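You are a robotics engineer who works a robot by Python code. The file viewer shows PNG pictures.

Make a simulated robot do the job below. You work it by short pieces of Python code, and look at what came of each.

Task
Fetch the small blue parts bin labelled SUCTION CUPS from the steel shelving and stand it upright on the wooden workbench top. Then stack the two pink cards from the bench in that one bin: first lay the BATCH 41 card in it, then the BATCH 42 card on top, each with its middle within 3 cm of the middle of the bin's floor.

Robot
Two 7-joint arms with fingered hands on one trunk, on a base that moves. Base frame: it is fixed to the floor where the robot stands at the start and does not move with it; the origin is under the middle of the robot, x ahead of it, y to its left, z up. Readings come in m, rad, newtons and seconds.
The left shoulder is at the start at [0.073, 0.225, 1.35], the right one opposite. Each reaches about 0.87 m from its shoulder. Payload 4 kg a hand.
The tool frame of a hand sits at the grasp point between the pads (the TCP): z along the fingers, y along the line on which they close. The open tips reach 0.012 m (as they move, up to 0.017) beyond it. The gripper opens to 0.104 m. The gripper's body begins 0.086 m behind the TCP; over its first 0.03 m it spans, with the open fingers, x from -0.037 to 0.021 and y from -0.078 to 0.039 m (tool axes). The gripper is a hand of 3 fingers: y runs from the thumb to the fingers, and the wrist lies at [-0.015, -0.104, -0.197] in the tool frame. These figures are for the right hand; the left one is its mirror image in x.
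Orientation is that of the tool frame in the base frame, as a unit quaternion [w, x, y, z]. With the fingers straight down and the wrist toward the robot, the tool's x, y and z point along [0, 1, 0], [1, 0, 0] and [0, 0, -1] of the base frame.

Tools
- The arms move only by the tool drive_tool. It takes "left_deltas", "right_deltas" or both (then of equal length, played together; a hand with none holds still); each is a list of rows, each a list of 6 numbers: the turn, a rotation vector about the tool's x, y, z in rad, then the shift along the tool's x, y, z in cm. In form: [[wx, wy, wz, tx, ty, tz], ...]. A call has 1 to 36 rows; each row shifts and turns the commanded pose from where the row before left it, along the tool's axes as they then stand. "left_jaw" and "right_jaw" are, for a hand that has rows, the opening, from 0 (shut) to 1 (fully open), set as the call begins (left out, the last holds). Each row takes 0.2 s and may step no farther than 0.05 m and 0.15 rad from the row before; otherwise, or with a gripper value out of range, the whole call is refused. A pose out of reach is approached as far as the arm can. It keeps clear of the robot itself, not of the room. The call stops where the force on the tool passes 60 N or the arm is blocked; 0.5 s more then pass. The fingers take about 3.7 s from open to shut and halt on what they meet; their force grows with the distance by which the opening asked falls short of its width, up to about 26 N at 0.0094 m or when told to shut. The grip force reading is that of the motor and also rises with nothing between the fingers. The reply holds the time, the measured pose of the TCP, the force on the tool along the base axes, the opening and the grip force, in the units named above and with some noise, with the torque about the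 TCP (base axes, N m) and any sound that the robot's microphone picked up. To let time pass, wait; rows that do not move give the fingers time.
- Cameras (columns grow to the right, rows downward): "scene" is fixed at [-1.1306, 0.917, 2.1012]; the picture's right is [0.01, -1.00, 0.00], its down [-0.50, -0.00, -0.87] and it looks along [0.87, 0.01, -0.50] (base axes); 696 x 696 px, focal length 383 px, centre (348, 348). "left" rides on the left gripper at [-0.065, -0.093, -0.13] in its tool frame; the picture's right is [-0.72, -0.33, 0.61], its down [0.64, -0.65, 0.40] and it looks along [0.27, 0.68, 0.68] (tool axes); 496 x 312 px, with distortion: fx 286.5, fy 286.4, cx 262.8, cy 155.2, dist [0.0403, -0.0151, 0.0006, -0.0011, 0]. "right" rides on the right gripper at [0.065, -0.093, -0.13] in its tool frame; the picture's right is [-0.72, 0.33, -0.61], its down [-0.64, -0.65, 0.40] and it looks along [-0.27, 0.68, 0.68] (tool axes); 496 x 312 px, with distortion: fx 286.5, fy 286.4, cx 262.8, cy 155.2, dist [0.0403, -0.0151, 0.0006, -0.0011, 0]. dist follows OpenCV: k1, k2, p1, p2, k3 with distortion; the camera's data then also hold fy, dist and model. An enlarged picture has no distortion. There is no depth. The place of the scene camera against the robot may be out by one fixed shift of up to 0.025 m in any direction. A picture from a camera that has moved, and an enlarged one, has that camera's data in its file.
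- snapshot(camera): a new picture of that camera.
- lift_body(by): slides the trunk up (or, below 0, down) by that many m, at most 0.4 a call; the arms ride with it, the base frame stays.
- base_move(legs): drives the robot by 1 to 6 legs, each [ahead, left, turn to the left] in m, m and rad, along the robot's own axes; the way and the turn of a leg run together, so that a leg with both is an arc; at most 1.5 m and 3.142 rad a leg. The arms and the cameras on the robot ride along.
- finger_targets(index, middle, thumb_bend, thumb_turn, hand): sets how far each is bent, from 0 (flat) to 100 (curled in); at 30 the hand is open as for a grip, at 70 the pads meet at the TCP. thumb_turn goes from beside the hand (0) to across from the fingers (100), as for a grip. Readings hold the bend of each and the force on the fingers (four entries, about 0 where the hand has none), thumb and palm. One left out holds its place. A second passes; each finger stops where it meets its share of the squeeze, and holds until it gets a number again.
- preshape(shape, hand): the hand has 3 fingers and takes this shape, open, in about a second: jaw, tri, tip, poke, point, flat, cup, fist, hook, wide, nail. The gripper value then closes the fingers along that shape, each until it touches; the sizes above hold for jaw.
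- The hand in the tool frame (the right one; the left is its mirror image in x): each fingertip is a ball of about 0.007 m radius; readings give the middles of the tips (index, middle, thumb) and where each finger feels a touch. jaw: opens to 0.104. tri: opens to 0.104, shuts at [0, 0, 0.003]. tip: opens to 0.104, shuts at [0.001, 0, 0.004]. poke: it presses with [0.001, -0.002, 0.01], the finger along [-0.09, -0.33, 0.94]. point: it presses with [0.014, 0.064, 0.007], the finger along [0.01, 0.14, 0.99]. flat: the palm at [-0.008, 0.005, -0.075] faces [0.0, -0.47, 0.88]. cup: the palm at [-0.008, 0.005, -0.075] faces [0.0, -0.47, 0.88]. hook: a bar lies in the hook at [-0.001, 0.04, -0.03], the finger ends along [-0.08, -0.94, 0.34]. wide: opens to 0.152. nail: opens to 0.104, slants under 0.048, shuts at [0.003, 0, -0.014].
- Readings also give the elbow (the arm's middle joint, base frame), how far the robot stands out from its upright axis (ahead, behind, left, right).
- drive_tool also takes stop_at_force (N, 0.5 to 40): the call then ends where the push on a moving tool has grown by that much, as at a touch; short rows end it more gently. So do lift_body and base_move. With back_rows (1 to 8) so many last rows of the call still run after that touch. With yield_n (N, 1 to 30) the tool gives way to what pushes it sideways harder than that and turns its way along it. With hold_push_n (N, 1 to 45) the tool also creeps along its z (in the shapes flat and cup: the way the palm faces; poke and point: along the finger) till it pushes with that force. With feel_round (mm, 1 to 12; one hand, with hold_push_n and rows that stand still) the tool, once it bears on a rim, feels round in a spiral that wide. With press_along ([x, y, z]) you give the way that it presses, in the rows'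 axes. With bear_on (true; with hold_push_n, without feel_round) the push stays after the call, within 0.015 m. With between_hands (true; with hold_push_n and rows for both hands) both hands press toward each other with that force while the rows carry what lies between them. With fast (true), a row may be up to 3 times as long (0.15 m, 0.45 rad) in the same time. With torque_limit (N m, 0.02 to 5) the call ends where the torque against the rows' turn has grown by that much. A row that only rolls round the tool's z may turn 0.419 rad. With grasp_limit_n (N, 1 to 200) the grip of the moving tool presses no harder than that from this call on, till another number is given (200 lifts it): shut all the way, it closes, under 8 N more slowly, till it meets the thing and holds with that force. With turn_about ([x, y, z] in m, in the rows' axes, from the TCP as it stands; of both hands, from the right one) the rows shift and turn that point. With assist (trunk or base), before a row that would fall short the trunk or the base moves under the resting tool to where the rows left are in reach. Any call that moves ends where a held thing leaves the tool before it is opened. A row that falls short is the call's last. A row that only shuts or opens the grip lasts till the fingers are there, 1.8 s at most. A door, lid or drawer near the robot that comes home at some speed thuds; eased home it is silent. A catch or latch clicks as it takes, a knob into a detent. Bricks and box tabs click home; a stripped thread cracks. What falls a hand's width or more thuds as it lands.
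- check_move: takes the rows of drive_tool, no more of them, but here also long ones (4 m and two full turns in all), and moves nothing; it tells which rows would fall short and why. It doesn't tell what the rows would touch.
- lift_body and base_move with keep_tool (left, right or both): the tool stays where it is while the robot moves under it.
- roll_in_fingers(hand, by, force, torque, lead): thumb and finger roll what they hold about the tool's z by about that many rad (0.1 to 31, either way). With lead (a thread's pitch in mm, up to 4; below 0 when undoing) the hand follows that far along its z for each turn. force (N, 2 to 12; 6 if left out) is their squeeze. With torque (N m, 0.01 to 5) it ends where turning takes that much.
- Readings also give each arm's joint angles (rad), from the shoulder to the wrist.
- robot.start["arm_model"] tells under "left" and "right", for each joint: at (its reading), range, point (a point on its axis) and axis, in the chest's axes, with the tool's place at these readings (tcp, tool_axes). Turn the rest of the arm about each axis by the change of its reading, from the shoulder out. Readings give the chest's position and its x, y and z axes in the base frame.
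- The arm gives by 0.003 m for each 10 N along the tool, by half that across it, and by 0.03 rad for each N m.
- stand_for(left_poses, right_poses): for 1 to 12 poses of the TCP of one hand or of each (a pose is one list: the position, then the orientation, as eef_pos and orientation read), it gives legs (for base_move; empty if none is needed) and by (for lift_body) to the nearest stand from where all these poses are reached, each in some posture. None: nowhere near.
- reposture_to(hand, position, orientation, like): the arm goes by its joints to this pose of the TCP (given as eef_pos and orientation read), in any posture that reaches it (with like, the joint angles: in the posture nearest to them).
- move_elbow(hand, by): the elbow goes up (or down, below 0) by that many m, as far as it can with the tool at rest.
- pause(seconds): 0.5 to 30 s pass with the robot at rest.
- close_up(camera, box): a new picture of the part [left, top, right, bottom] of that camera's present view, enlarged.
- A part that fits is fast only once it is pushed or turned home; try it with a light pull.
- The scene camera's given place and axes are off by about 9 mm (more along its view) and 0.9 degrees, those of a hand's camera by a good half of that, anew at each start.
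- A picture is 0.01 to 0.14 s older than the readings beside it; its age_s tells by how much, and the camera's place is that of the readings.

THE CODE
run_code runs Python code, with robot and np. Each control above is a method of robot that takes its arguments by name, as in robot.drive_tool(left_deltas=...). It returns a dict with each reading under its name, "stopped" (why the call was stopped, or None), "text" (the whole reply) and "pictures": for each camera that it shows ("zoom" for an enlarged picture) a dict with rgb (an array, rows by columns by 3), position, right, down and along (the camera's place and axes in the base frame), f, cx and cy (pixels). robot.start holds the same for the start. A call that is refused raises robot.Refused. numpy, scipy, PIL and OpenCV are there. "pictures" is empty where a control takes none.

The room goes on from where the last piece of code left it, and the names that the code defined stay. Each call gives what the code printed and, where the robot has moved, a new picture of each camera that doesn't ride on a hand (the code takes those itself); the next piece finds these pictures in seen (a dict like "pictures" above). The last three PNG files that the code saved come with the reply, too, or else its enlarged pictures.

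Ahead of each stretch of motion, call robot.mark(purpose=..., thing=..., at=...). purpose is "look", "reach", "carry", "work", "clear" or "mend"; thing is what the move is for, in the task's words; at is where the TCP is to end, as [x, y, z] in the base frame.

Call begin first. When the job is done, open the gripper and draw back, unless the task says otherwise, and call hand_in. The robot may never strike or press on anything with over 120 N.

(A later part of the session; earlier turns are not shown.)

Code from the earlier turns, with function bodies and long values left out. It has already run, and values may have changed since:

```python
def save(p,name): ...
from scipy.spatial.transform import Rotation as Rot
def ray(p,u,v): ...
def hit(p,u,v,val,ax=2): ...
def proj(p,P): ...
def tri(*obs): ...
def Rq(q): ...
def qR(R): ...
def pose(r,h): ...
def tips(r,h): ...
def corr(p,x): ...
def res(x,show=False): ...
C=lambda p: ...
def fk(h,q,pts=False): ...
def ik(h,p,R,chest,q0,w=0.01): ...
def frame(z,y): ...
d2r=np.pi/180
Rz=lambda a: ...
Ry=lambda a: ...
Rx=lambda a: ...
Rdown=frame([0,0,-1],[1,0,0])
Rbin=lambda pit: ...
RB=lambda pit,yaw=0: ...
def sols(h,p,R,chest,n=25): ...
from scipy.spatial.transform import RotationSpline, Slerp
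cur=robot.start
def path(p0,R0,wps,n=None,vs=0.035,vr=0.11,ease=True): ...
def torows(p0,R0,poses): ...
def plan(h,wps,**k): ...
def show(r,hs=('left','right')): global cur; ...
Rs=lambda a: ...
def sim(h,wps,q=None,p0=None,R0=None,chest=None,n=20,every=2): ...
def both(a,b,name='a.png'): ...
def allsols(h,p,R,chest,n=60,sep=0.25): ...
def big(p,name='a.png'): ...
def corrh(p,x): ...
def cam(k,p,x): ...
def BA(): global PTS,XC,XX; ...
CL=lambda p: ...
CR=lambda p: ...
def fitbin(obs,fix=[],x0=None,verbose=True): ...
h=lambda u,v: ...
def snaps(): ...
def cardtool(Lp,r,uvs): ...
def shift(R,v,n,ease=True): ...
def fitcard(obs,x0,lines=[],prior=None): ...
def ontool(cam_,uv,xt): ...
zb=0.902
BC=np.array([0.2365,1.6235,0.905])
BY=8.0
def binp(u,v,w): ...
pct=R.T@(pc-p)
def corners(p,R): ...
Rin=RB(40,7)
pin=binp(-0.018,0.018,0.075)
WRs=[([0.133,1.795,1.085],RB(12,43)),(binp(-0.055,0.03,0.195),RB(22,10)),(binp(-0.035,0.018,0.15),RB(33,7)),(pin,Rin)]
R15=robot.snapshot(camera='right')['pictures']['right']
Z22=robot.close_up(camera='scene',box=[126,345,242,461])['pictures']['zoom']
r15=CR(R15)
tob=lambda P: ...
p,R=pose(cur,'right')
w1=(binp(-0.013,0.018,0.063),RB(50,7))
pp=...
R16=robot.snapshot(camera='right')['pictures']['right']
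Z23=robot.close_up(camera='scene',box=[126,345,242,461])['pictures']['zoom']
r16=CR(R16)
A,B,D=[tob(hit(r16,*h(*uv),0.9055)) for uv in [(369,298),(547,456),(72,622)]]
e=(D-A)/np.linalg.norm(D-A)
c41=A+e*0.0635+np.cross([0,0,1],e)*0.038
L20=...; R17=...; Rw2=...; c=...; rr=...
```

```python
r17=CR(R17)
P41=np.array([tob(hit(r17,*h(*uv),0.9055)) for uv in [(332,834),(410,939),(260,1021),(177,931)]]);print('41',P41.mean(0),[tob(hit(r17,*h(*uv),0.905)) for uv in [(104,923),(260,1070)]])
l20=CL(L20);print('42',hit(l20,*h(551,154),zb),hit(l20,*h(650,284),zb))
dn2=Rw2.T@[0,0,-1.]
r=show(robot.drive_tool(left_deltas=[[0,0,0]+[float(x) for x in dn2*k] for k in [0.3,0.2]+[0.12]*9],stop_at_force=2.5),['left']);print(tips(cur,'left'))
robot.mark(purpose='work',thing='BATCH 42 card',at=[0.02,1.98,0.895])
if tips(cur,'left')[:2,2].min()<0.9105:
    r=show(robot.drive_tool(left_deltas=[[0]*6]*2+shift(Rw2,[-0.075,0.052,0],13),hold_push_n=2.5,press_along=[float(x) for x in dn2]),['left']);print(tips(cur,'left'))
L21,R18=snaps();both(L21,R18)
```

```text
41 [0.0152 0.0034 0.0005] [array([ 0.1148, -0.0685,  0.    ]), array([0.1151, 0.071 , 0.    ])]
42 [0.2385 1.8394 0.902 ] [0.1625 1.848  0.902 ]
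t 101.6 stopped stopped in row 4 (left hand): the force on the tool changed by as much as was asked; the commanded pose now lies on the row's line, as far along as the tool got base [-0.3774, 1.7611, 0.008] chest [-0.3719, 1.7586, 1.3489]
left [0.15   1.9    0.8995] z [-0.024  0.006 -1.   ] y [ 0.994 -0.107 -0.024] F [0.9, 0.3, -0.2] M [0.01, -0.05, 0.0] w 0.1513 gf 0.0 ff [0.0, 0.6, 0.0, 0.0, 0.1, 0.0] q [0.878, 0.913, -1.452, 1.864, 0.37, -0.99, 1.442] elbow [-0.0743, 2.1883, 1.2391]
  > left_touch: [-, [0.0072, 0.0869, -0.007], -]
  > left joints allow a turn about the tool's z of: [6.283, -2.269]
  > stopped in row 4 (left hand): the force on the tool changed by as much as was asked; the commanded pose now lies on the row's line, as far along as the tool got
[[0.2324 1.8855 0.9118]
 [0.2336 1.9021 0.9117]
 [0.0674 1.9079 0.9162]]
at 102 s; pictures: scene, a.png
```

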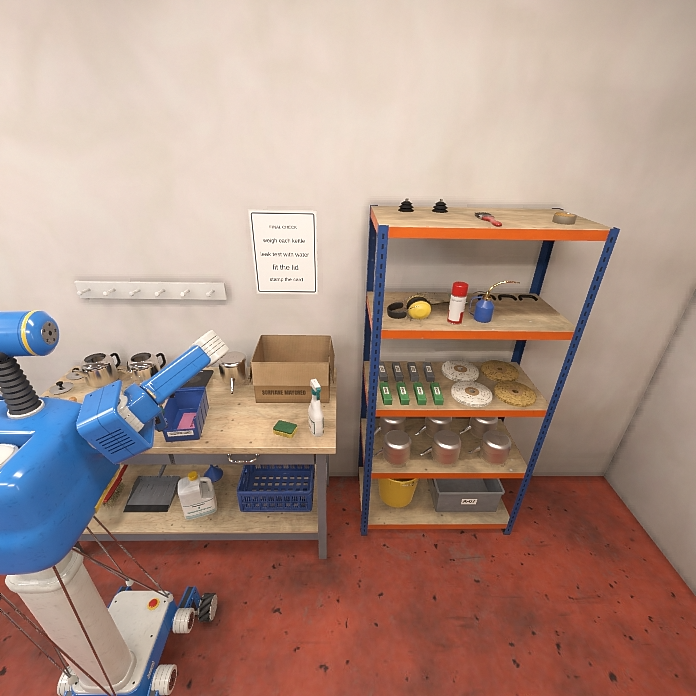

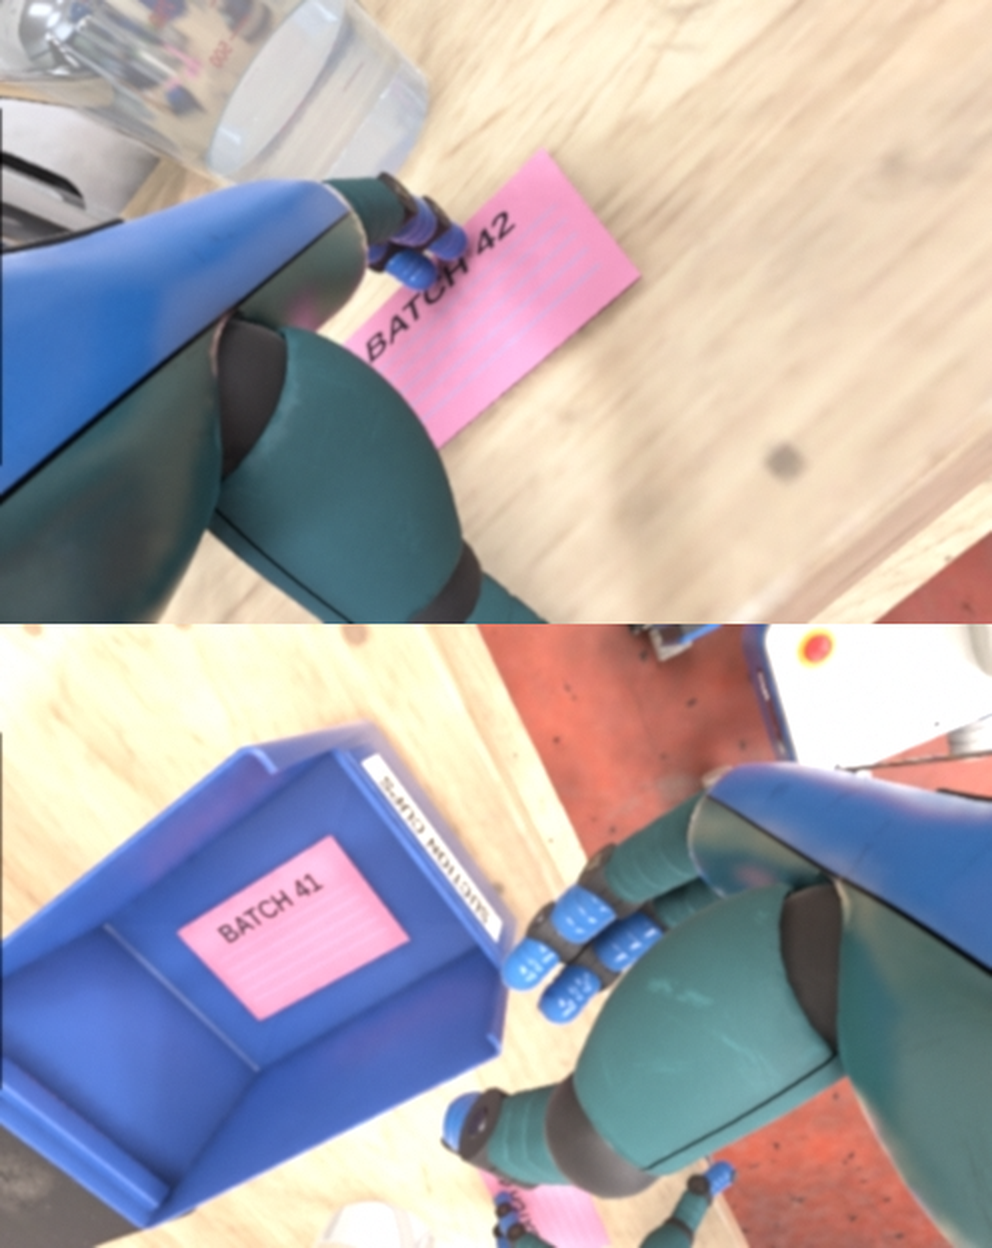

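```python
p,R=pose(cur,'left')
Rw3=Rz(-6)@Ry(-1.5)@Rx(11)@Rdown
idx=np.array([-0.0062,0.0833,-0.0146]);ci=p+Rw2@idx
pp=[(ci+np.array([0,0,-0.002])*s_-Ri@idx,Ri) for s_,Ri in zip(np.linspace(0.2,1,5),Slerp([0,1],Rot.from_matrix([Rw2,Rw3]))(np.linspace(0.2,1,5)).as_matrix())]
print('thumb',pp[-1][0]+Rw3@[0,-0.0833,-0.0147],'cam',pp[-1][0]+Rw3@[-0.065,-0.093,-0.13])
r=show(robot.drive_tool(left_deltas=torows(p,Rw2,pp)),['left']);print(tips(cur,'left'))
dn3=Rw3.T@[0,0,-1.]
r=show(robot.drive_tool(left_deltas=[[0]*6]*3,hold_push_n=3,press_along=[float(x) for x in dn3]),['left']);print(r['left_fingertips'],tips(cur,'left'))
L21,R18=snaps();both(L21,R18)
```

```text
thumb [0.0675 1.9085 0.9068] cam [0.0463 1.8245 1.0073]
t 103.8 stopped None base [-0.3773, 1.7611, 0.008] chest [-0.3722, 1.7582, 1.349]
left [0.1508 1.9026 0.8914] z [ 0.051  0.19  -0.98 ] y [ 0.994 -0.107  0.031] F [-0.1, -1.7, 0.6] M [-0.01, -0.13, -0.04] w 0.1519 gf 0.1 ff [1.4, 0.1, 0.0, 0.0, 0.1, 0.0] q [0.89, 0.82, -1.499, 1.85, 0.243, -1.203, 1.436] elbow [-0.0614, 2.1642, 1.2245]
  > left_touch: [[-0.008, 0.0838, -0.0096], -, -]
  > left joints allow a turn about the tool's z of: [1.047, -2.094]
[[0.2319 1.8851 0.908 ]
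 [0.2333 1.9019 0.91  ]
 [0.0672 1.9077 0.9031]]
t 105.2 stopped None base [-0.3773, 1.7611, 0.008] chest [-0.3725, 1.7582, 1.349]
left [0.1511 1.9027 0.8914] z [ 0.055  0.192 -0.98 ] y [ 0.994 -0.104  0.035] F [0.1, 0.4, 2.5] M [-0.04, -0.25, -0.03] w 0.1515 gf 0.1 ff [2.1, 0.8, 0.0, 0.0, 0.1, 0.0] q [0.888, 0.82, -1.499, 1.85, 0.237, -1.203, 1.44] elbow [-0.0648, 2.1661, 1.2197]
  > left_mean force: [-0.22, 0.21, 1.89]
  > left_touch: [[-0.007, 0.0814, -0.0088], [0.0069, 0.0871, -0.0059], -]
  > right_mean force: [0.37, -0.16, 0.31]
  > left joints allow a turn about the tool's z of: [1.047, -2.094]
[[-0.0062, 0.0827, -0.0142], [0.0113, 0.0828, -0.0135], [-0.001, -0.0833, -0.0147]] [[0.2319 1.8853 0.907 ]
 [0.2337 1.9025 0.9098]
 [0.0674 1.9076 0.9027]]
at 105 s; pictures: scene, a.png
```

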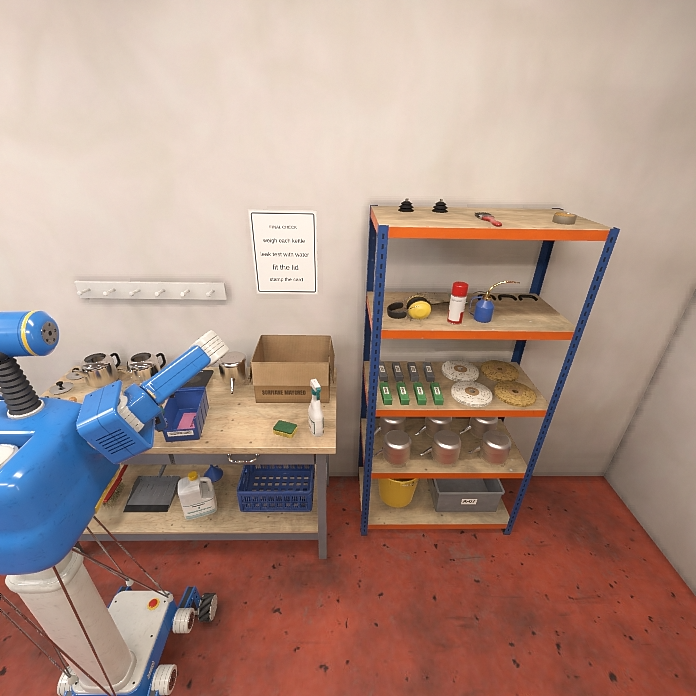

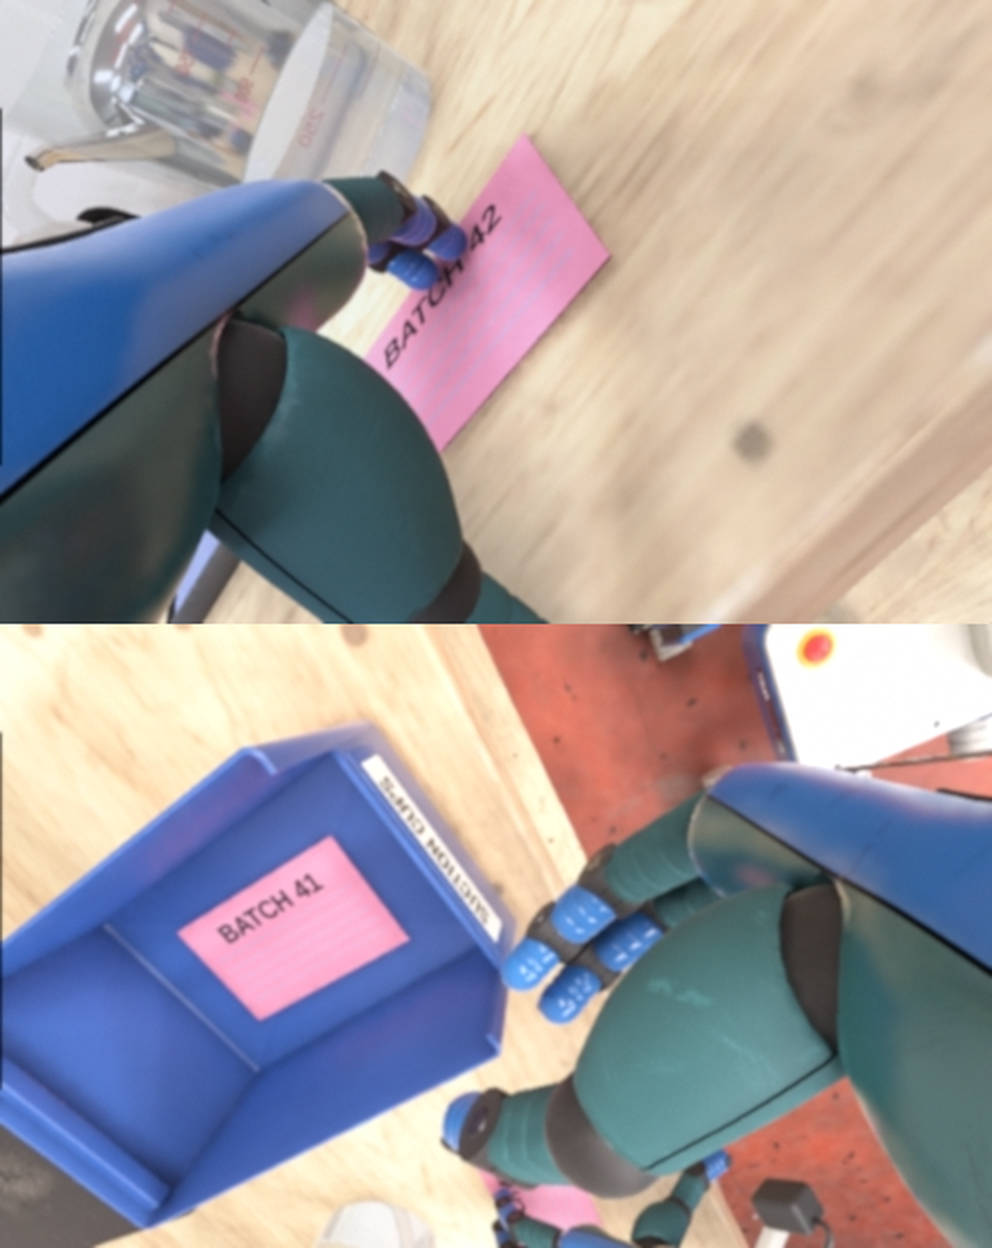

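```python
r=show(robot.drive_tool(left_deltas=shift(Rw3,[-0.052,0.04,0],11),hold_push_n=2.5,press_along=[float(x) for x in dn3]),['left']);print(tips(cur,'left'))
L22,R19=snaps();big(L22)
```

```text
t 107.9 stopped None base [-0.3773, 1.7611, 0.008] chest [-0.3725, 1.7584, 1.349]
left [0.0988 1.9435 0.8915] z [ 0.056  0.187 -0.981] y [ 0.994 -0.107  0.037] F [1.2, -0.6, 2.3] M [-0.03, -0.23, -0.05] w 0.1516 gf 0.0 ff [2.6, 0.0, 0.0, 0.1, 0.0, 0.1] q [0.794, 0.97, -1.513, 2.03, 0.134, -1.22, 1.485] elbow [-0.0987, 2.2073, 1.2297]
  > left_touch: [[-0.0072, 0.0819, -0.0088], -, -]
  > left joints allow a turn about the tool's z of: [1.396, -1.745]
[[0.1796 1.9259 0.9073]
 [0.1811 1.9427 0.9101]
 [0.0151 1.9487 0.9027]]
at 108 s; pictures: scene, a.png
```

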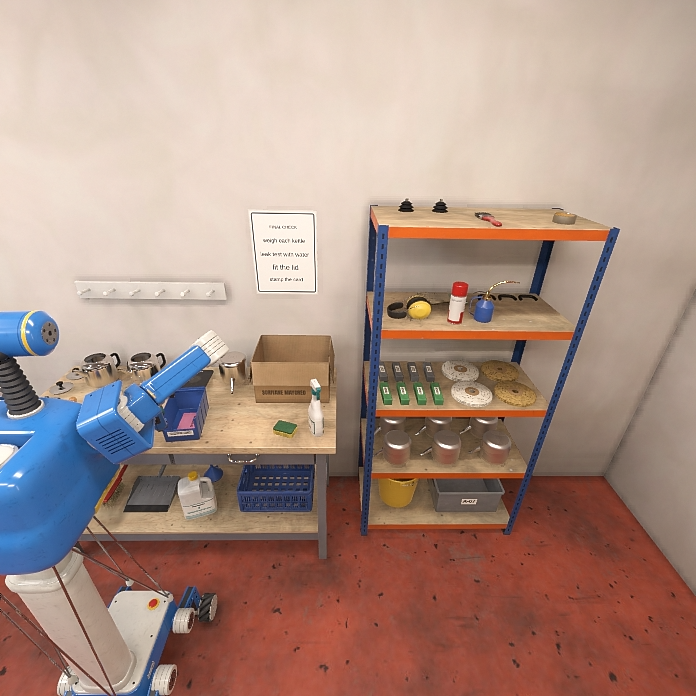

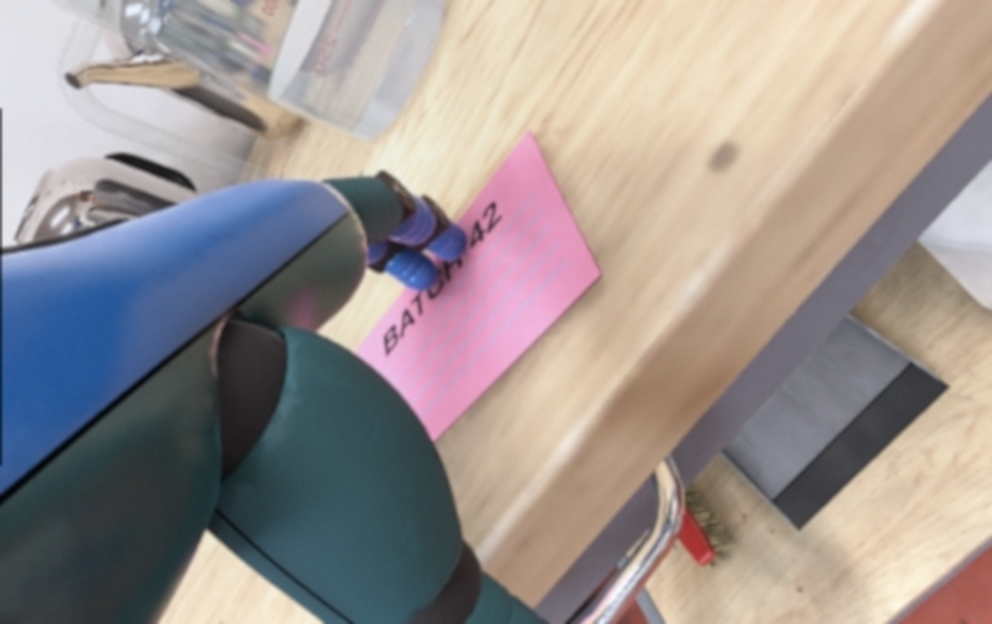

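```python
l22=CL(L22)
flat=lambda x,R:[x[1]/0.01,x[2]/0.01,(x[5]-0.9022)/0.0005]
Rc,pc=fitcard([(l22,h(530,131),'BR'),(l22,h(602,273),'FR')],[1.4,0,0,0.15,1.95,0.902],lines=[(l22,h(435,440),'FR','FL'),(l22,h(354,352),'BR','BL')],prior=flat)
print('edge',[hit(l22,*h(*uv),zb-0.035) for uv in [(992,92),(540,603)]])
ci=tips(cur,'left')[0];d=pc-ci;print('to centre',d,(ci-pc)@Rc)
dx=0.080-pc[0];dy=dx*d[1]/d[0]*0.95;print(dx,dy)
if 0.04<dy<0.09:
    robot.mark(purpose='work',thing='BATCH 42 card',at=[float(x) for x in pose(cur,'left')[0]+[dx,dy,0]])
    r=show(robot.drive_tool(left_deltas=shift(Rw3,[dx,dy,0],16)+[[0]*6],hold_push_n=2.5,press_along=[float(x) for x in dn3],bear_on=True),['left']);print(tips(cur,'left'))
    L23,R20=snaps();both(L23,R20)
```

```text
ypr [78.5616 -0.1789 -0.144 ] ctr [0.1619 1.9485 0.9022] res [ 0.  -0.1 -0.1  0.1 -0.2  0.5 -0.3 -0.3  0.1]
  BR [0.1866 1.8787 0.9021]
  FR [0.1121 1.8938 0.9019]
  BL [0.2118 2.0032 0.9025]
  FL [0.1373 2.0183 0.9023]
edge [array([0.0853, 1.812 , 0.867 ]), array([0.082 , 1.9891, 0.867 ])]
to centre [-0.0176  0.0226 -0.005 ] [-0.0186 -0.0218  0.005 ]
-0.08192096517902218 0.09956114439009411
at 108 s; pictures: none, as the robot has not moved
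```

```python
dx,dy=-0.080,0.08
robot.mark(purpose='work',thing='BATCH 42 card',at=[float(x) for x in pose(cur,'left')[0]+[dx,dy,0]])
ll=shift(Rw3,[dx,dy,0],18)+[[0]*6];c=robot.check_move(left_deltas=ll)['text'];print(c)
if 'every row' in c:
    r=show(robot.drive_tool(left_deltas=ll,hold_push_n=2.8,press_along=[float(x) for x in dn3],bear_on=True),['left']);print(tips(cur,'left'))
    L23,R20=snaps();both(L23,R20)
```

```text
every row is in reach
left fingertips at the last pose, as now bent (base frame): [[0.099, 2.006, 0.905], [0.101, 2.022, 0.909], [-0.065, 2.029, 0.903]]
t 111.9 stopped None base [-0.3773, 1.7611, 0.008] chest [-0.3712, 1.7583, 1.3488]
left [0.0184 2.022  0.8921] z [ 0.056  0.187 -0.981] y [ 0.994 -0.107  0.037] F [0.4, -0.3, 3.3] M [-0.01, -0.23, -0.08] w 0.151 gf 0.1 ff [2.9, 0.1, 0.0, 0.0, 0.0, 0.0] q [0.618, 1.253, -1.543, 2.234, -0.073, -1.136, 1.562] elbow [-0.1714, 2.2691, 1.2625]
  > left_still pressing with: 2.8
  > left_touch: [[-0.0057, 0.0815, -0.0085], -, -]
  > left joints allow a turn about the tool's z of: [1.396, -1.222]
[[ 0.0997  2.0044  0.9072]
 [ 0.1007  2.0212  0.9107]
 [-0.0653  2.0272  0.9033]]
at 112 s; pictures: scene, a.png
```

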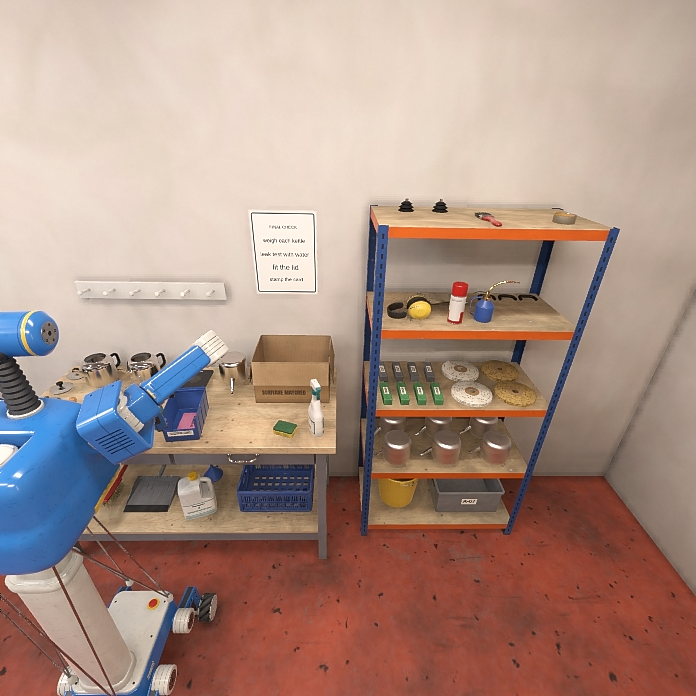

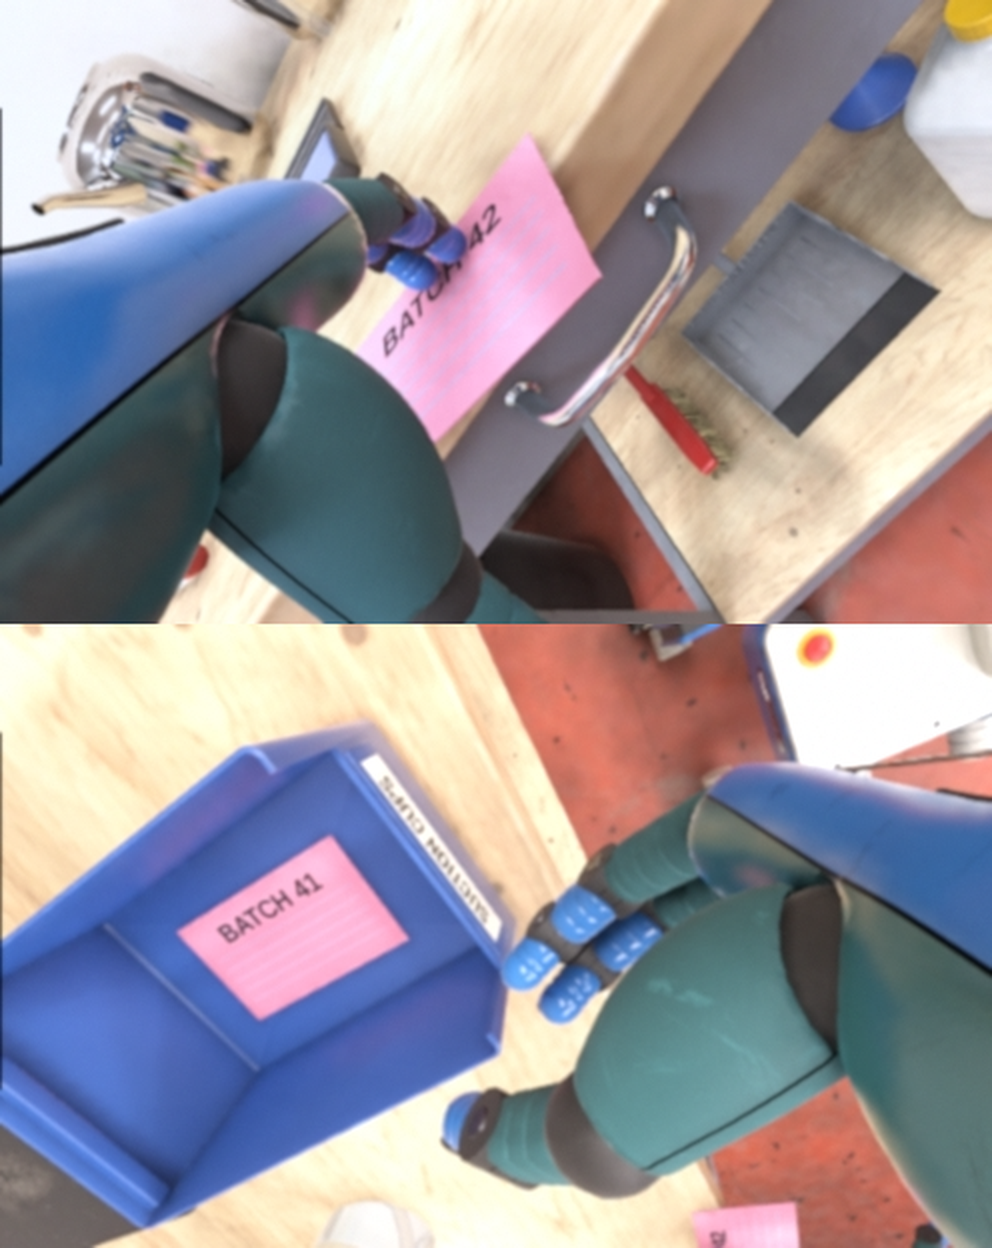

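```python
l23=CL(L23);r20=CR(R20)
Rc,pc=fitcard([(l23,h(529,133),'BR'),(l23,h(602,275),'FR'),(r20,h(693,1212),'BR'),(r20,h(796,1202),'FR')],[1.4,0,0,0.08,2.03,0.902],lines=[(l23,h(436,441),'FR','FL'),(l23,h(355,353),'BR','BL')],prior=lambda x,R:[((R@[0,-0.02,0])[2]+x[5]-0.902)/0.0005,x[1]/0.01])
print('edge',[hit(l23,*h(*uv),zb-0.035) for uv in [(775,0),(597,250)]])
yaw=np.arctan2(Rc[1,0],Rc[0,0])/d2r
pg=Rc@[-0.0635+0.016,0.019,0]+pc;pg[2]=0.9022;Rg=RB(0,yaw-2);print(pg)
WRs=[([0.045,1.74,1.07],RB(12,42)),([0.032,1.86,0.95],RB(2,64)),(pg-0.055*Rg[:,2],Rg),(pg,Rg)]
p,R=pose(cur,'right');print('left cam',L23['position'])
for a,b in path(p,R,WRs,vs=0.025): print(a.round(3),'cam',(a+b@[0.07,-0.1,-0.137]).round(3),'knuckle',(a+b@[0.024,0.039,-0.085]).round(3),'tip',(a+b@[0.013,0.035,0.01]).round(3),'wrist',(a+b@[-0.015,-0.104,-0.197]).round(3))
rr=plan('right',WRs,vs=0.022);c=robot.check_move(right_deltas=rr)['text'];print(c)
```

```text
ypr [78.3339  0.3906  0.9432] ctr [0.0783 2.028  0.9036] res [ 1.1 -0.2 -0.7  1.1 -2.  -1.5 -2.2 -0.5  0.5  1.7  2.5  0.7]
  BR [0.1027 1.9582 0.9034]
  FR [0.0283 1.9735 0.9046]
  BL [0.1284 2.0825 0.9025]
  FL [0.0539 2.0979 0.9037]
edge [array([0.0822, 1.883 , 0.867 ]), array([0.0799, 1.9787, 0.867 ])]
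[0.0501 1.9854 0.9022]
left cam [-0.0875  1.944   1.0038]
[0.076 1.649 1.085] cam [0.017 1.55  1.228] knuckle [-0.002  1.592  1.079] tip [0.077 1.635 1.048] wrist [-0.065  1.609  1.253]
[0.068 1.667 1.084] cam [0.013 1.562 1.224] knuckle [-0.005  1.605  1.075] tip [0.072 1.654 1.047] wrist [-0.074  1.615  1.248]
[0.059 1.691 1.081] cam [0.008 1.578 1.217] knuckle [-0.009  1.623  1.069] tip [0.065 1.679 1.044] wrist [-0.083  1.623  1.239]
[0.051 1.713 1.077] cam [0.006 1.594 1.208] knuckle [-0.01   1.64   1.061] tip [0.059 1.703 1.04 ] wrist [-0.09   1.63   1.228]
[0.046 1.734 1.072] cam [0.007 1.608 1.199] knuckle [-0.008  1.656  1.052] tip [0.056 1.726 1.035] wrist [-0.092  1.635  1.216]
[0.043 1.754 1.064] cam [0.009 1.623 1.189] knuckle [-0.006  1.673  1.042] tip [0.054 1.747 1.028] wrist [-0.092  1.643  1.204]
[0.04  1.771 1.051] cam [0.012 1.636 1.172] knuckle [-0.004  1.689  1.027] tip [0.052 1.766 1.015] wrist [-0.09   1.651  1.187]
[0.037 1.788 1.034] cam [0.015 1.649 1.152] knuckle [-0.001  1.704  1.007] tip [0.05  1.784 0.998] wrist [-0.088  1.658  1.165]
[0.035 1.804 1.014] cam [0.019 1.662 1.129] knuckle [0.002 1.719 0.985] tip [0.049 1.802 0.978] wrist [-0.085  1.665  1.14 ]
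[0.034 1.82  0.993] cam [0.023 1.675 1.104] knuckle [0.005 1.734 0.962] tip [0.048 1.819 0.957] wrist [-0.08   1.672  1.115]
[0.033 1.837 0.972] cam [0.029 1.689 1.081] knuckle [0.009 1.749 0.939] tip [0.047 1.837 0.937] wrist [-0.075  1.68   1.089]
[0.032 1.855 0.954] cam [0.035 1.705 1.06 ] knuckle [0.014 1.767 0.919] tip [0.047 1.856 0.919] wrist [-0.068  1.69   1.067]
[0.032 1.874 0.938] cam [0.043 1.723 1.042] knuckle [0.02  1.785 0.902] tip [0.048 1.877 0.903] wrist [-0.059  1.702  1.048]
[0.033 1.893 0.921] cam [0.053 1.742 1.023] knuckle [0.027 1.805 0.883] tip [0.049 1.898 0.885] wrist [-0.047  1.715  1.028]
[0.035 1.914 0.907] cam [0.064 1.763 1.008] knuckle [0.034 1.825 0.868] tip [0.05  1.919 0.872] wrist [-0.035  1.73   1.012]
[0.038 1.935 0.902] cam [0.073 1.786 1.002] knuckle [0.041 1.847 0.863] tip [0.053 1.942 0.867] wrist [-0.024  1.748  1.006]
[0.042 1.958 0.902] cam [0.078 1.809 1.002] knuckle [0.046 1.87  0.863] tip [0.057 1.965 0.867] wrist [-0.019  1.771  1.006]
[0.048 1.977 0.902] cam [0.083 1.827 1.002] knuckle [0.051 1.888 0.863] tip [0.063 1.983 0.867] wrist [-0.014  1.789  1.006]
[0.05  1.985 0.902] cam [0.086 1.836 1.002] knuckle [0.053 1.897 0.863] tip [0.065 1.992 0.867] wrist [-0.011  1.797  1.006]
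right rows 22 max step 2.27 turn 0.082
every row is in reach
right fingertips at the last pose, as now bent (base frame): [[0.06, 1.989, 0.877], [0.043, 1.993, 0.877], [0.054, 1.989, 0.928]]
at 112 s; pictures: scene
```

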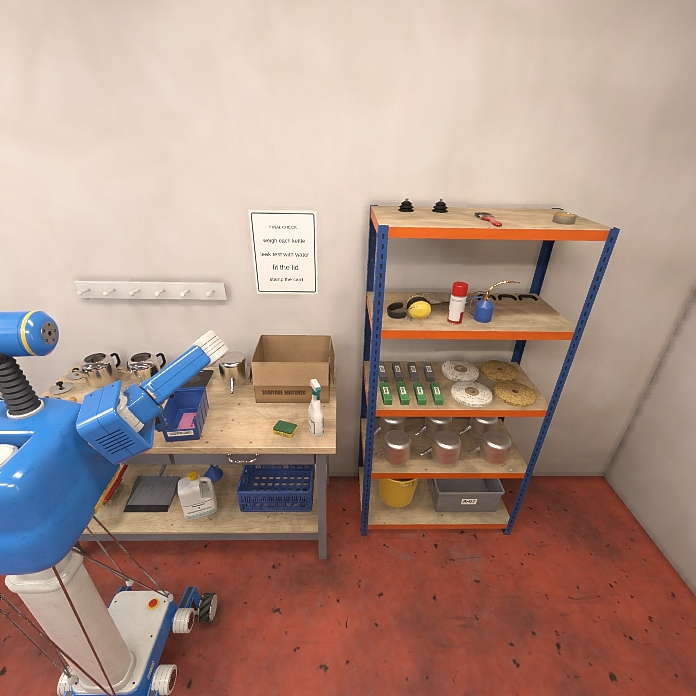

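```python
pg=np.array([0.052,1.9845,0.9025])
WRs=[([0.045,1.74,1.07],RB(12,42)),([0.032,1.86,0.95],RB(2,64)),(pg-0.055*Rg[:,2],Rg),(pg,Rg)]
robot.mark(purpose='reach',thing='BATCH 42 card',at=[float(x) for x in pg])
r=show(robot.drive_tool(right_deltas=plan('right',WRs,vs=0.02),right_jaw=0.19));print(tips(cur,'right'))
L24,R21=snaps();both(L24,R21)
```

```text
right rows 23 max step 2.16 turn 0.078
t 117.3 stopped None base [-0.3773, 1.7611, 0.008] chest [-0.3718, 1.7603, 1.3495]
left [0.0178 2.0234 0.8924] z [ 0.05   0.188 -0.981] y [ 0.994 -0.105  0.031] F [1.2, -0.7, 4.0] M [-0.07, -0.19, -0.01] w 0.1514 gf 0.0 ff [2.8, 0.0, 0.0, 0.0, 0.0, 0.0] q [0.614, 1.253, -1.541, 2.238, -0.07, -1.138, 1.56] elbow [-0.1766, 2.266, 1.2607]
right [0.0558 1.9851 0.9036] z [ 0.237  0.971 -0.003] y [-0.002 -0.003 -1.   ] F [0.8, -0.1, 0.7] M [-0.03, -0.02, -0.02] w 0.0182 gf 0.1 ff [0.0, 0.0, 0.0, 0.0, 0.0, 0.0] q [1.3, 0.143, -2.128, 1.452, -0.607, -0.393, -0.958] elbow [0.0142, 1.5839, 1.2496]
  > left_still pressing with: 2.8
  > left_touch: [[-0.0078, 0.0816, -0.0097], -, -]
  > right joints allow a turn about the tool's z of: [1.571, -1.047]
[[0.0618 1.9884 0.8869]
 [0.0458 1.9922 0.8868]
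 [0.056  1.988  0.9222]]
at 117 s; pictures: scene, a.png
```

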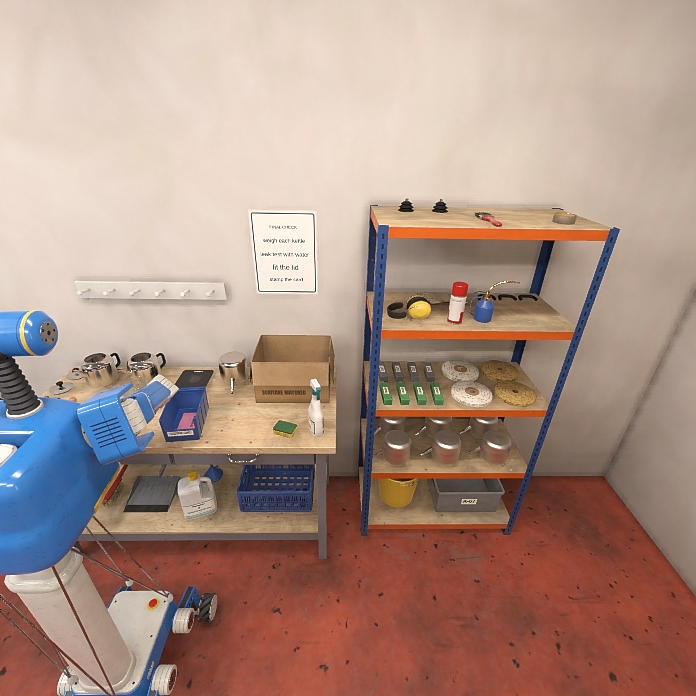

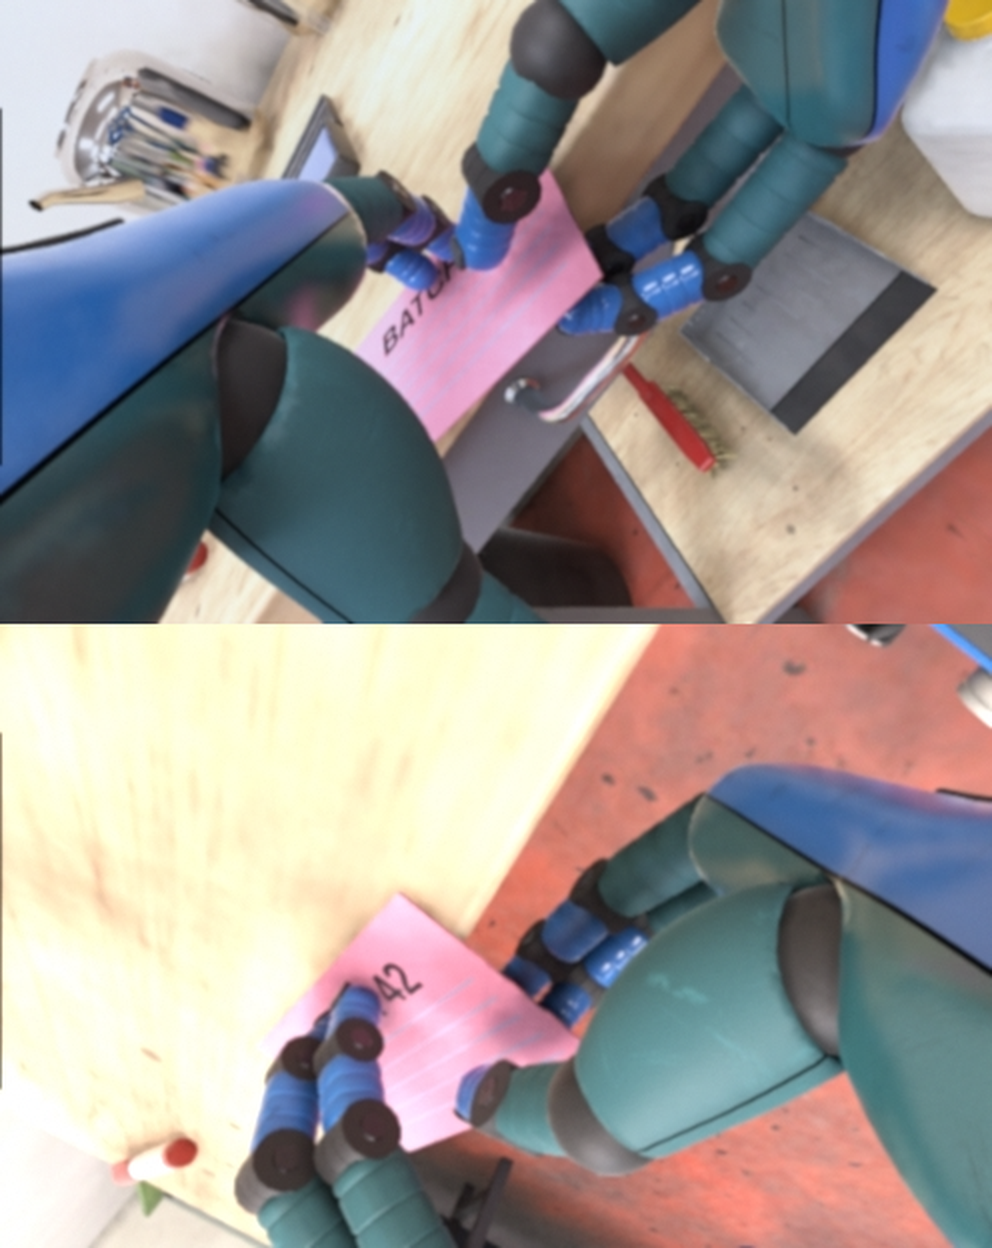

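```python
r=show(robot.drive_tool(right_deltas=[[0,0,0,0,0.1,0],[0]*6],right_jaw=0,grasp_limit_n=6))
ff=r['right_finger forces']
if ff[4]<3:
    r=show(robot.drive_tool(right_deltas=[[0]*6]*3));ff=r['right_finger forces']
if ff[4]>3 and ff[0]>0.5:
    robot.mark(purpose='carry',thing='BATCH 42 card',at=[float(x) for x in binp(-0.018,0.016,0.071)])
    pl,Rl=pose(cur,'left');p,R=pose(cur,'right')
    ll=plan('left',[(pl+[0,0.004,0.03],Rw3),(pl+[-0.005,0.05,0.10],Rw3),(pl+[-0.02,0.13,0.19],Rdown)],n=12)
    rr=[[0]*6]*3+plan('right',[(p+[-0.003,-0.012,0.015],Rg),([0.055,1.875,1.03],RB(8,55)),([0.10,1.78,1.09],RB(14,36)),(binp(-0.055,0.025,0.19),RB(23,9))],vs=0.022)
    ll+=[[0]*6]*(len(rr)-len(ll))
    c=robot.check_move(left_deltas=ll,right_deltas=rr)['text'];print(c)
    if 'every row' in c:
        r=show(robot.drive_tool(left_deltas=ll,right_deltas=rr))
L25,R22=snaps();both(L25,R22)
Z25=robot.close_up(camera='scene',box=[126,335,242,451])['pictures']['zoom'];save(Z25,'b.png')
```

```text
t 118.2 stopped None base [-0.3773, 1.7611, 0.008] chest [-0.3718, 1.7604, 1.3495]
left [0.018  2.0234 0.8924] z [ 0.05   0.188 -0.981] y [ 0.994 -0.105  0.031] F [-0.3, -0.5, 3.3] M [-0.06, -0.28, 0.02] w 0.1514 gf 0.0 ff [3.0, 0.0, 0.0, 0.1, 0.0, 0.0] q [0.616, 1.253, -1.541, 2.238, -0.07, -1.138, 1.56] elbow [-0.1766, 2.266, 1.2607]
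right [0.0549 1.984  0.9008] z [ 0.24   0.971 -0.003] y [-0.002 -0.003 -1.   ] F [0.0, -0.2, -0.1] M [-0.01, 0.0, -0.01] w 0.0 gf 4.9 ff [1.4, 1.4, 0.1, 0.0, 2.4, 0.0] q [1.295, 0.143, -2.129, 1.449, -0.611, -0.393, -0.958] elbow [0.016, 1.5841, 1.2483]
  > left_still pressing with: 2.8
  > left_touch: [[-0.0076, 0.0823, -0.0091], -, -]
  > right_touch: [[0.0063, 0.0001, 0.0051], [-0.0105, 0.0009, 0.0046], [-0.0008, -0.0015, 0.004]]
  > right joints allow a turn about the tool's z of: [1.571, -1.047]
t 119.2 stopped None base [-0.3773, 1.7611, 0.008] chest [-0.3717, 1.7606, 1.3495]
left [0.0181 2.0235 0.8924] z [ 0.05   0.188 -0.981] y [ 0.994 -0.105  0.031] F [-0.5, 0.9, 3.6] M [-0.07, -0.28, -0.05] w 0.1518 gf 0.1 ff [2.5, 0.8, 0.1, 0.1, 0.1, 0.0] q [0.616, 1.253, -1.541, 2.238, -0.07, -1.138, 1.56] elbow [-0.1766, 2.266, 1.2607]
right [0.0548 1.9843 0.9008] z [ 0.234  0.972 -0.002] y [-0.002 -0.001 -1.   ] F [-0.1, 0.4, 0.4] M [-0.04, 0.03, 0.01] w 0.0 gf 6.4 ff [5.5, 1.5, 0.0, 0.1, 5.9, 0.0] q [1.295, 0.143, -2.128, 1.449, -0.611, -0.391, -0.958] elbow [0.016, 1.5841, 1.2483]
  > left_mean force: [0.37, 0.13, 3.05]
  > left_still pressing with: 2.8
  > left_touch: [[-0.0073, 0.0821, -0.0092], [0.0066, 0.088, -0.0058], -]
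  > right_mean force: [0.05, 0.35, 0.1]
  > right_touch: [[0.0068, -0.0005, 0.0042], [-0.0109, 0.0001, 0.0036], [0.0008, -0.0017, 0.0028]]
  > right joints allow a turn about the tool's z of: [1.571, -1.047]
left rows 12 max step 2.41 turn 0.042
right rows 23 max step 2.29 turn 0.066
every row is in reach
left fingertips at the last pose, as now bent (base frame): [[0.081, 2.146, 1.097], [0.082, 2.163, 1.095], [-0.084, 2.152, 1.097]]
right fingertips at the last pose, as now bent (base frame): [[0.179, 1.634, 1.089], [0.176, 1.652, 1.088], [0.182, 1.642, 1.101]]
t 125.7 stopped None base [-0.3773, 1.7611, 0.008] chest [-0.3717, 1.761, 1.3502]
left [0.0003 2.1517 1.0824] z [-0.003  0.006 -1.   ] y [ 1.     0.003 -0.003] F [-0.3, 0.1, 0.4] M [0.04, 0.0, 0.01] w 0.1513 gf 0.0 ff [0.1, 0.0, 0.1, 0.1, 0.0, 0.0] q [0.757, 2.128, -1.37, 2.464, 0.628, -0.461, 1.288] elbow [-0.3255, 2.27, 1.4901]
right [0.1765 1.6431 1.0945] z [ 0.911  0.14  -0.388] y [-0.384 -0.058 -0.922] F [-0.2, 0.2, 0.4] M [-0.01, -0.03, -0.01] w 0.0 gf 6.0 ff [5.0, 1.8, 0.1, 0.0, 6.7, 0.1] q [1.96, 0.871, -2.244, 2.196, 0.826, -0.761, -1.194] elbow [-0.014, 1.4218, 1.5065]
  > right_touch: [[0.0052, -0.0004, 0.0041], [-0.0106, 0.0011, 0.0043], [0.0012, -0.0029, 0.0035]]
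  > left joints allow a turn about the tool's z of: [0.175, -0.175]
  > right joints allow a turn about the tool's z of: [3.142, -1.396]
at 126 s; pictures: scene, a.png, b.png
```

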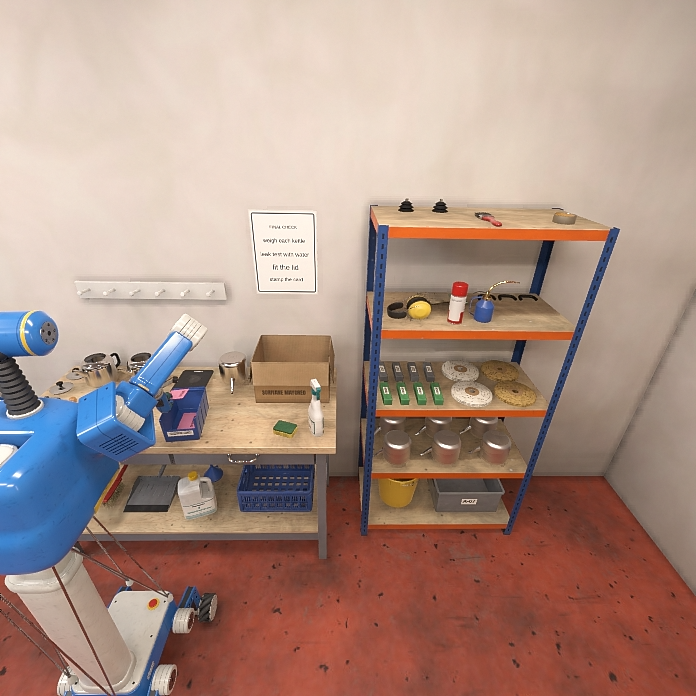

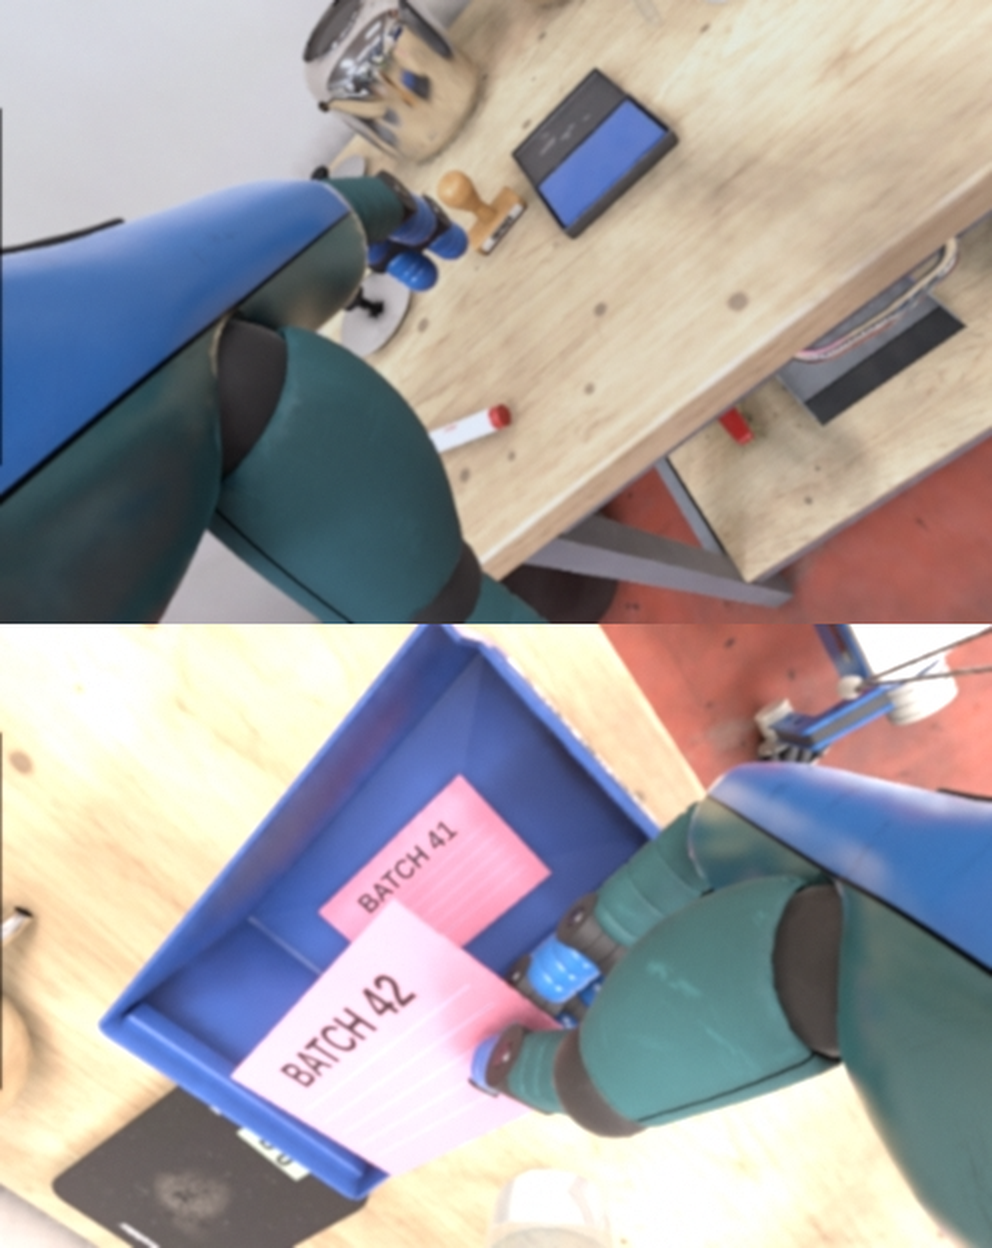

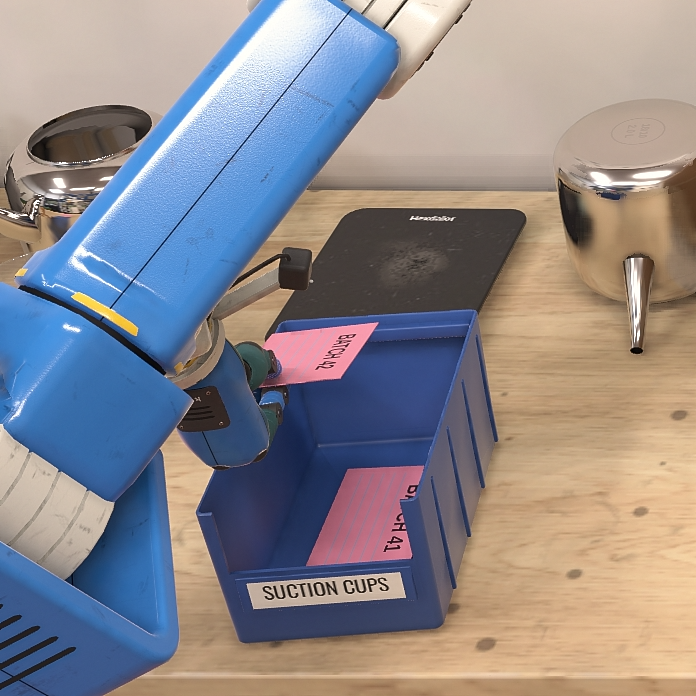

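```python
r22=CR(R22);c25=C(Z25);p,R=pose(cur,'right')
Rc,pc=fitcard([(r22,h(391,899),'BR'),(r22,h(230,1076),'BL'),(r22,h(388,1176),'FL'),(c25,(341,378),'BR'),(c25,(378,322),'BL'),(c25,(272,333),'FL')],np.r_[0.15,0.3,0,p+R@pct],lines=[(r22,h(562,1026),'FR','BR')],prior=lambda x,Rr:[(p+R@[0,-0.001,0.003]-x[3:])@Rr[:,2]/0.0005])
Rct=R.T@Rc;pct=R.T@(pc-p);print(Rct,pct,'tcp in card',Rc.T@(p-pc))
Rc2,pc2=fitcard([(r22,h(391,899),'BR'),(r22,h(230,1076),'BL'),(r22,h(388,1176),'FL')],np.r_[0.15,0.3,0,p+R@pct],lines=[(r22,h(562,1026),'FR','BR')],prior=lambda x,Rr:[(p+R@[0,-0.001,0.003]-x[3:])@Rr[:,2]/0.0005])
print('41',[tob(hit(r22,*h(*uv),0.9055)) for uv in [(459,773),(552,873),(318,911)]],'floor',[tob(hit(r22,*h(*uv),0.905)) for uv in [(479,655),(248,916)]])
for pit in [40,44,47]:
    print(pit,{k:v.round(3) for k,v in corners(binp(-0.018,0.016,0.07),RB(pit,6)).items()})
```

```text
ypr [10.758  16.3496 -1.1085] ctr [0.2232 1.6365 1.0825] res [ 0.2 -0.3  0.3  0.3  2.6 -0.8 -0.   1.   1.  -1.2  0.7 -0.8  1.1 -0.3]
  BR [0.1706 1.5879 1.1011]
  FR [0.156  1.6624 1.0997]
  BL [0.2903 1.6106 1.0654]
  FL [0.2757 1.6852 1.0639]
[[-0.0341 -0.999  -0.0305]
 [-0.1128  0.0341 -0.993 ]
 [ 0.993  -0.0304 -0.1138]] [ 0.0136 -0.0065  0.0462] tcp in card [-0.0462  0.0152 -0.0008]
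ypr [10.4471 15.9157 -0.9647] ctr [0.2236 1.6363 1.0825] res [ 0.5 -0.8 -0.9  0.3  1.3 -0.3  1.3  0.2]
  BR [0.1706 1.5878 1.1005]
  FR [0.1565 1.6625 1.0993]
  BL [0.2907 1.61   1.0657]
  FL [0.2766 1.6847 1.0644]
41 [array([-0.0536, -0.033 ,  0.0005]), array([-0.0495,  0.0457,  0.0005]), array([ 0.0754, -0.0394,  0.0005])] floor [array([-0.1051, -0.0646,  0.    ]), array([ 0.1117, -0.0691,  0.    ])]
40 {'BR': array([-0.031, -0.037,  0.081]), 'FR': array([-0.032,  0.039,  0.08 ]), 'BL': array([ 0.074, -0.037,  0.01 ]), 'FL': array([0.074, 0.039, 0.01 ])}
44 {'BR': array([-0.031, -0.037,  0.081]), 'FR': array([-0.032,  0.039,  0.081]), 'BL': array([ 0.07 , -0.036,  0.004]), 'FL': array([0.069, 0.04 , 0.004])}
47 {'BR': array([-0.03 , -0.037,  0.082]), 'FR': array([-0.031,  0.039,  0.082]), 'BL': array([ 0.066, -0.036, -0.001]), 'FL': array([ 0.066,  0.04 , -0.001])}
at 126 s; pictures: none, as the robot has not moved
```

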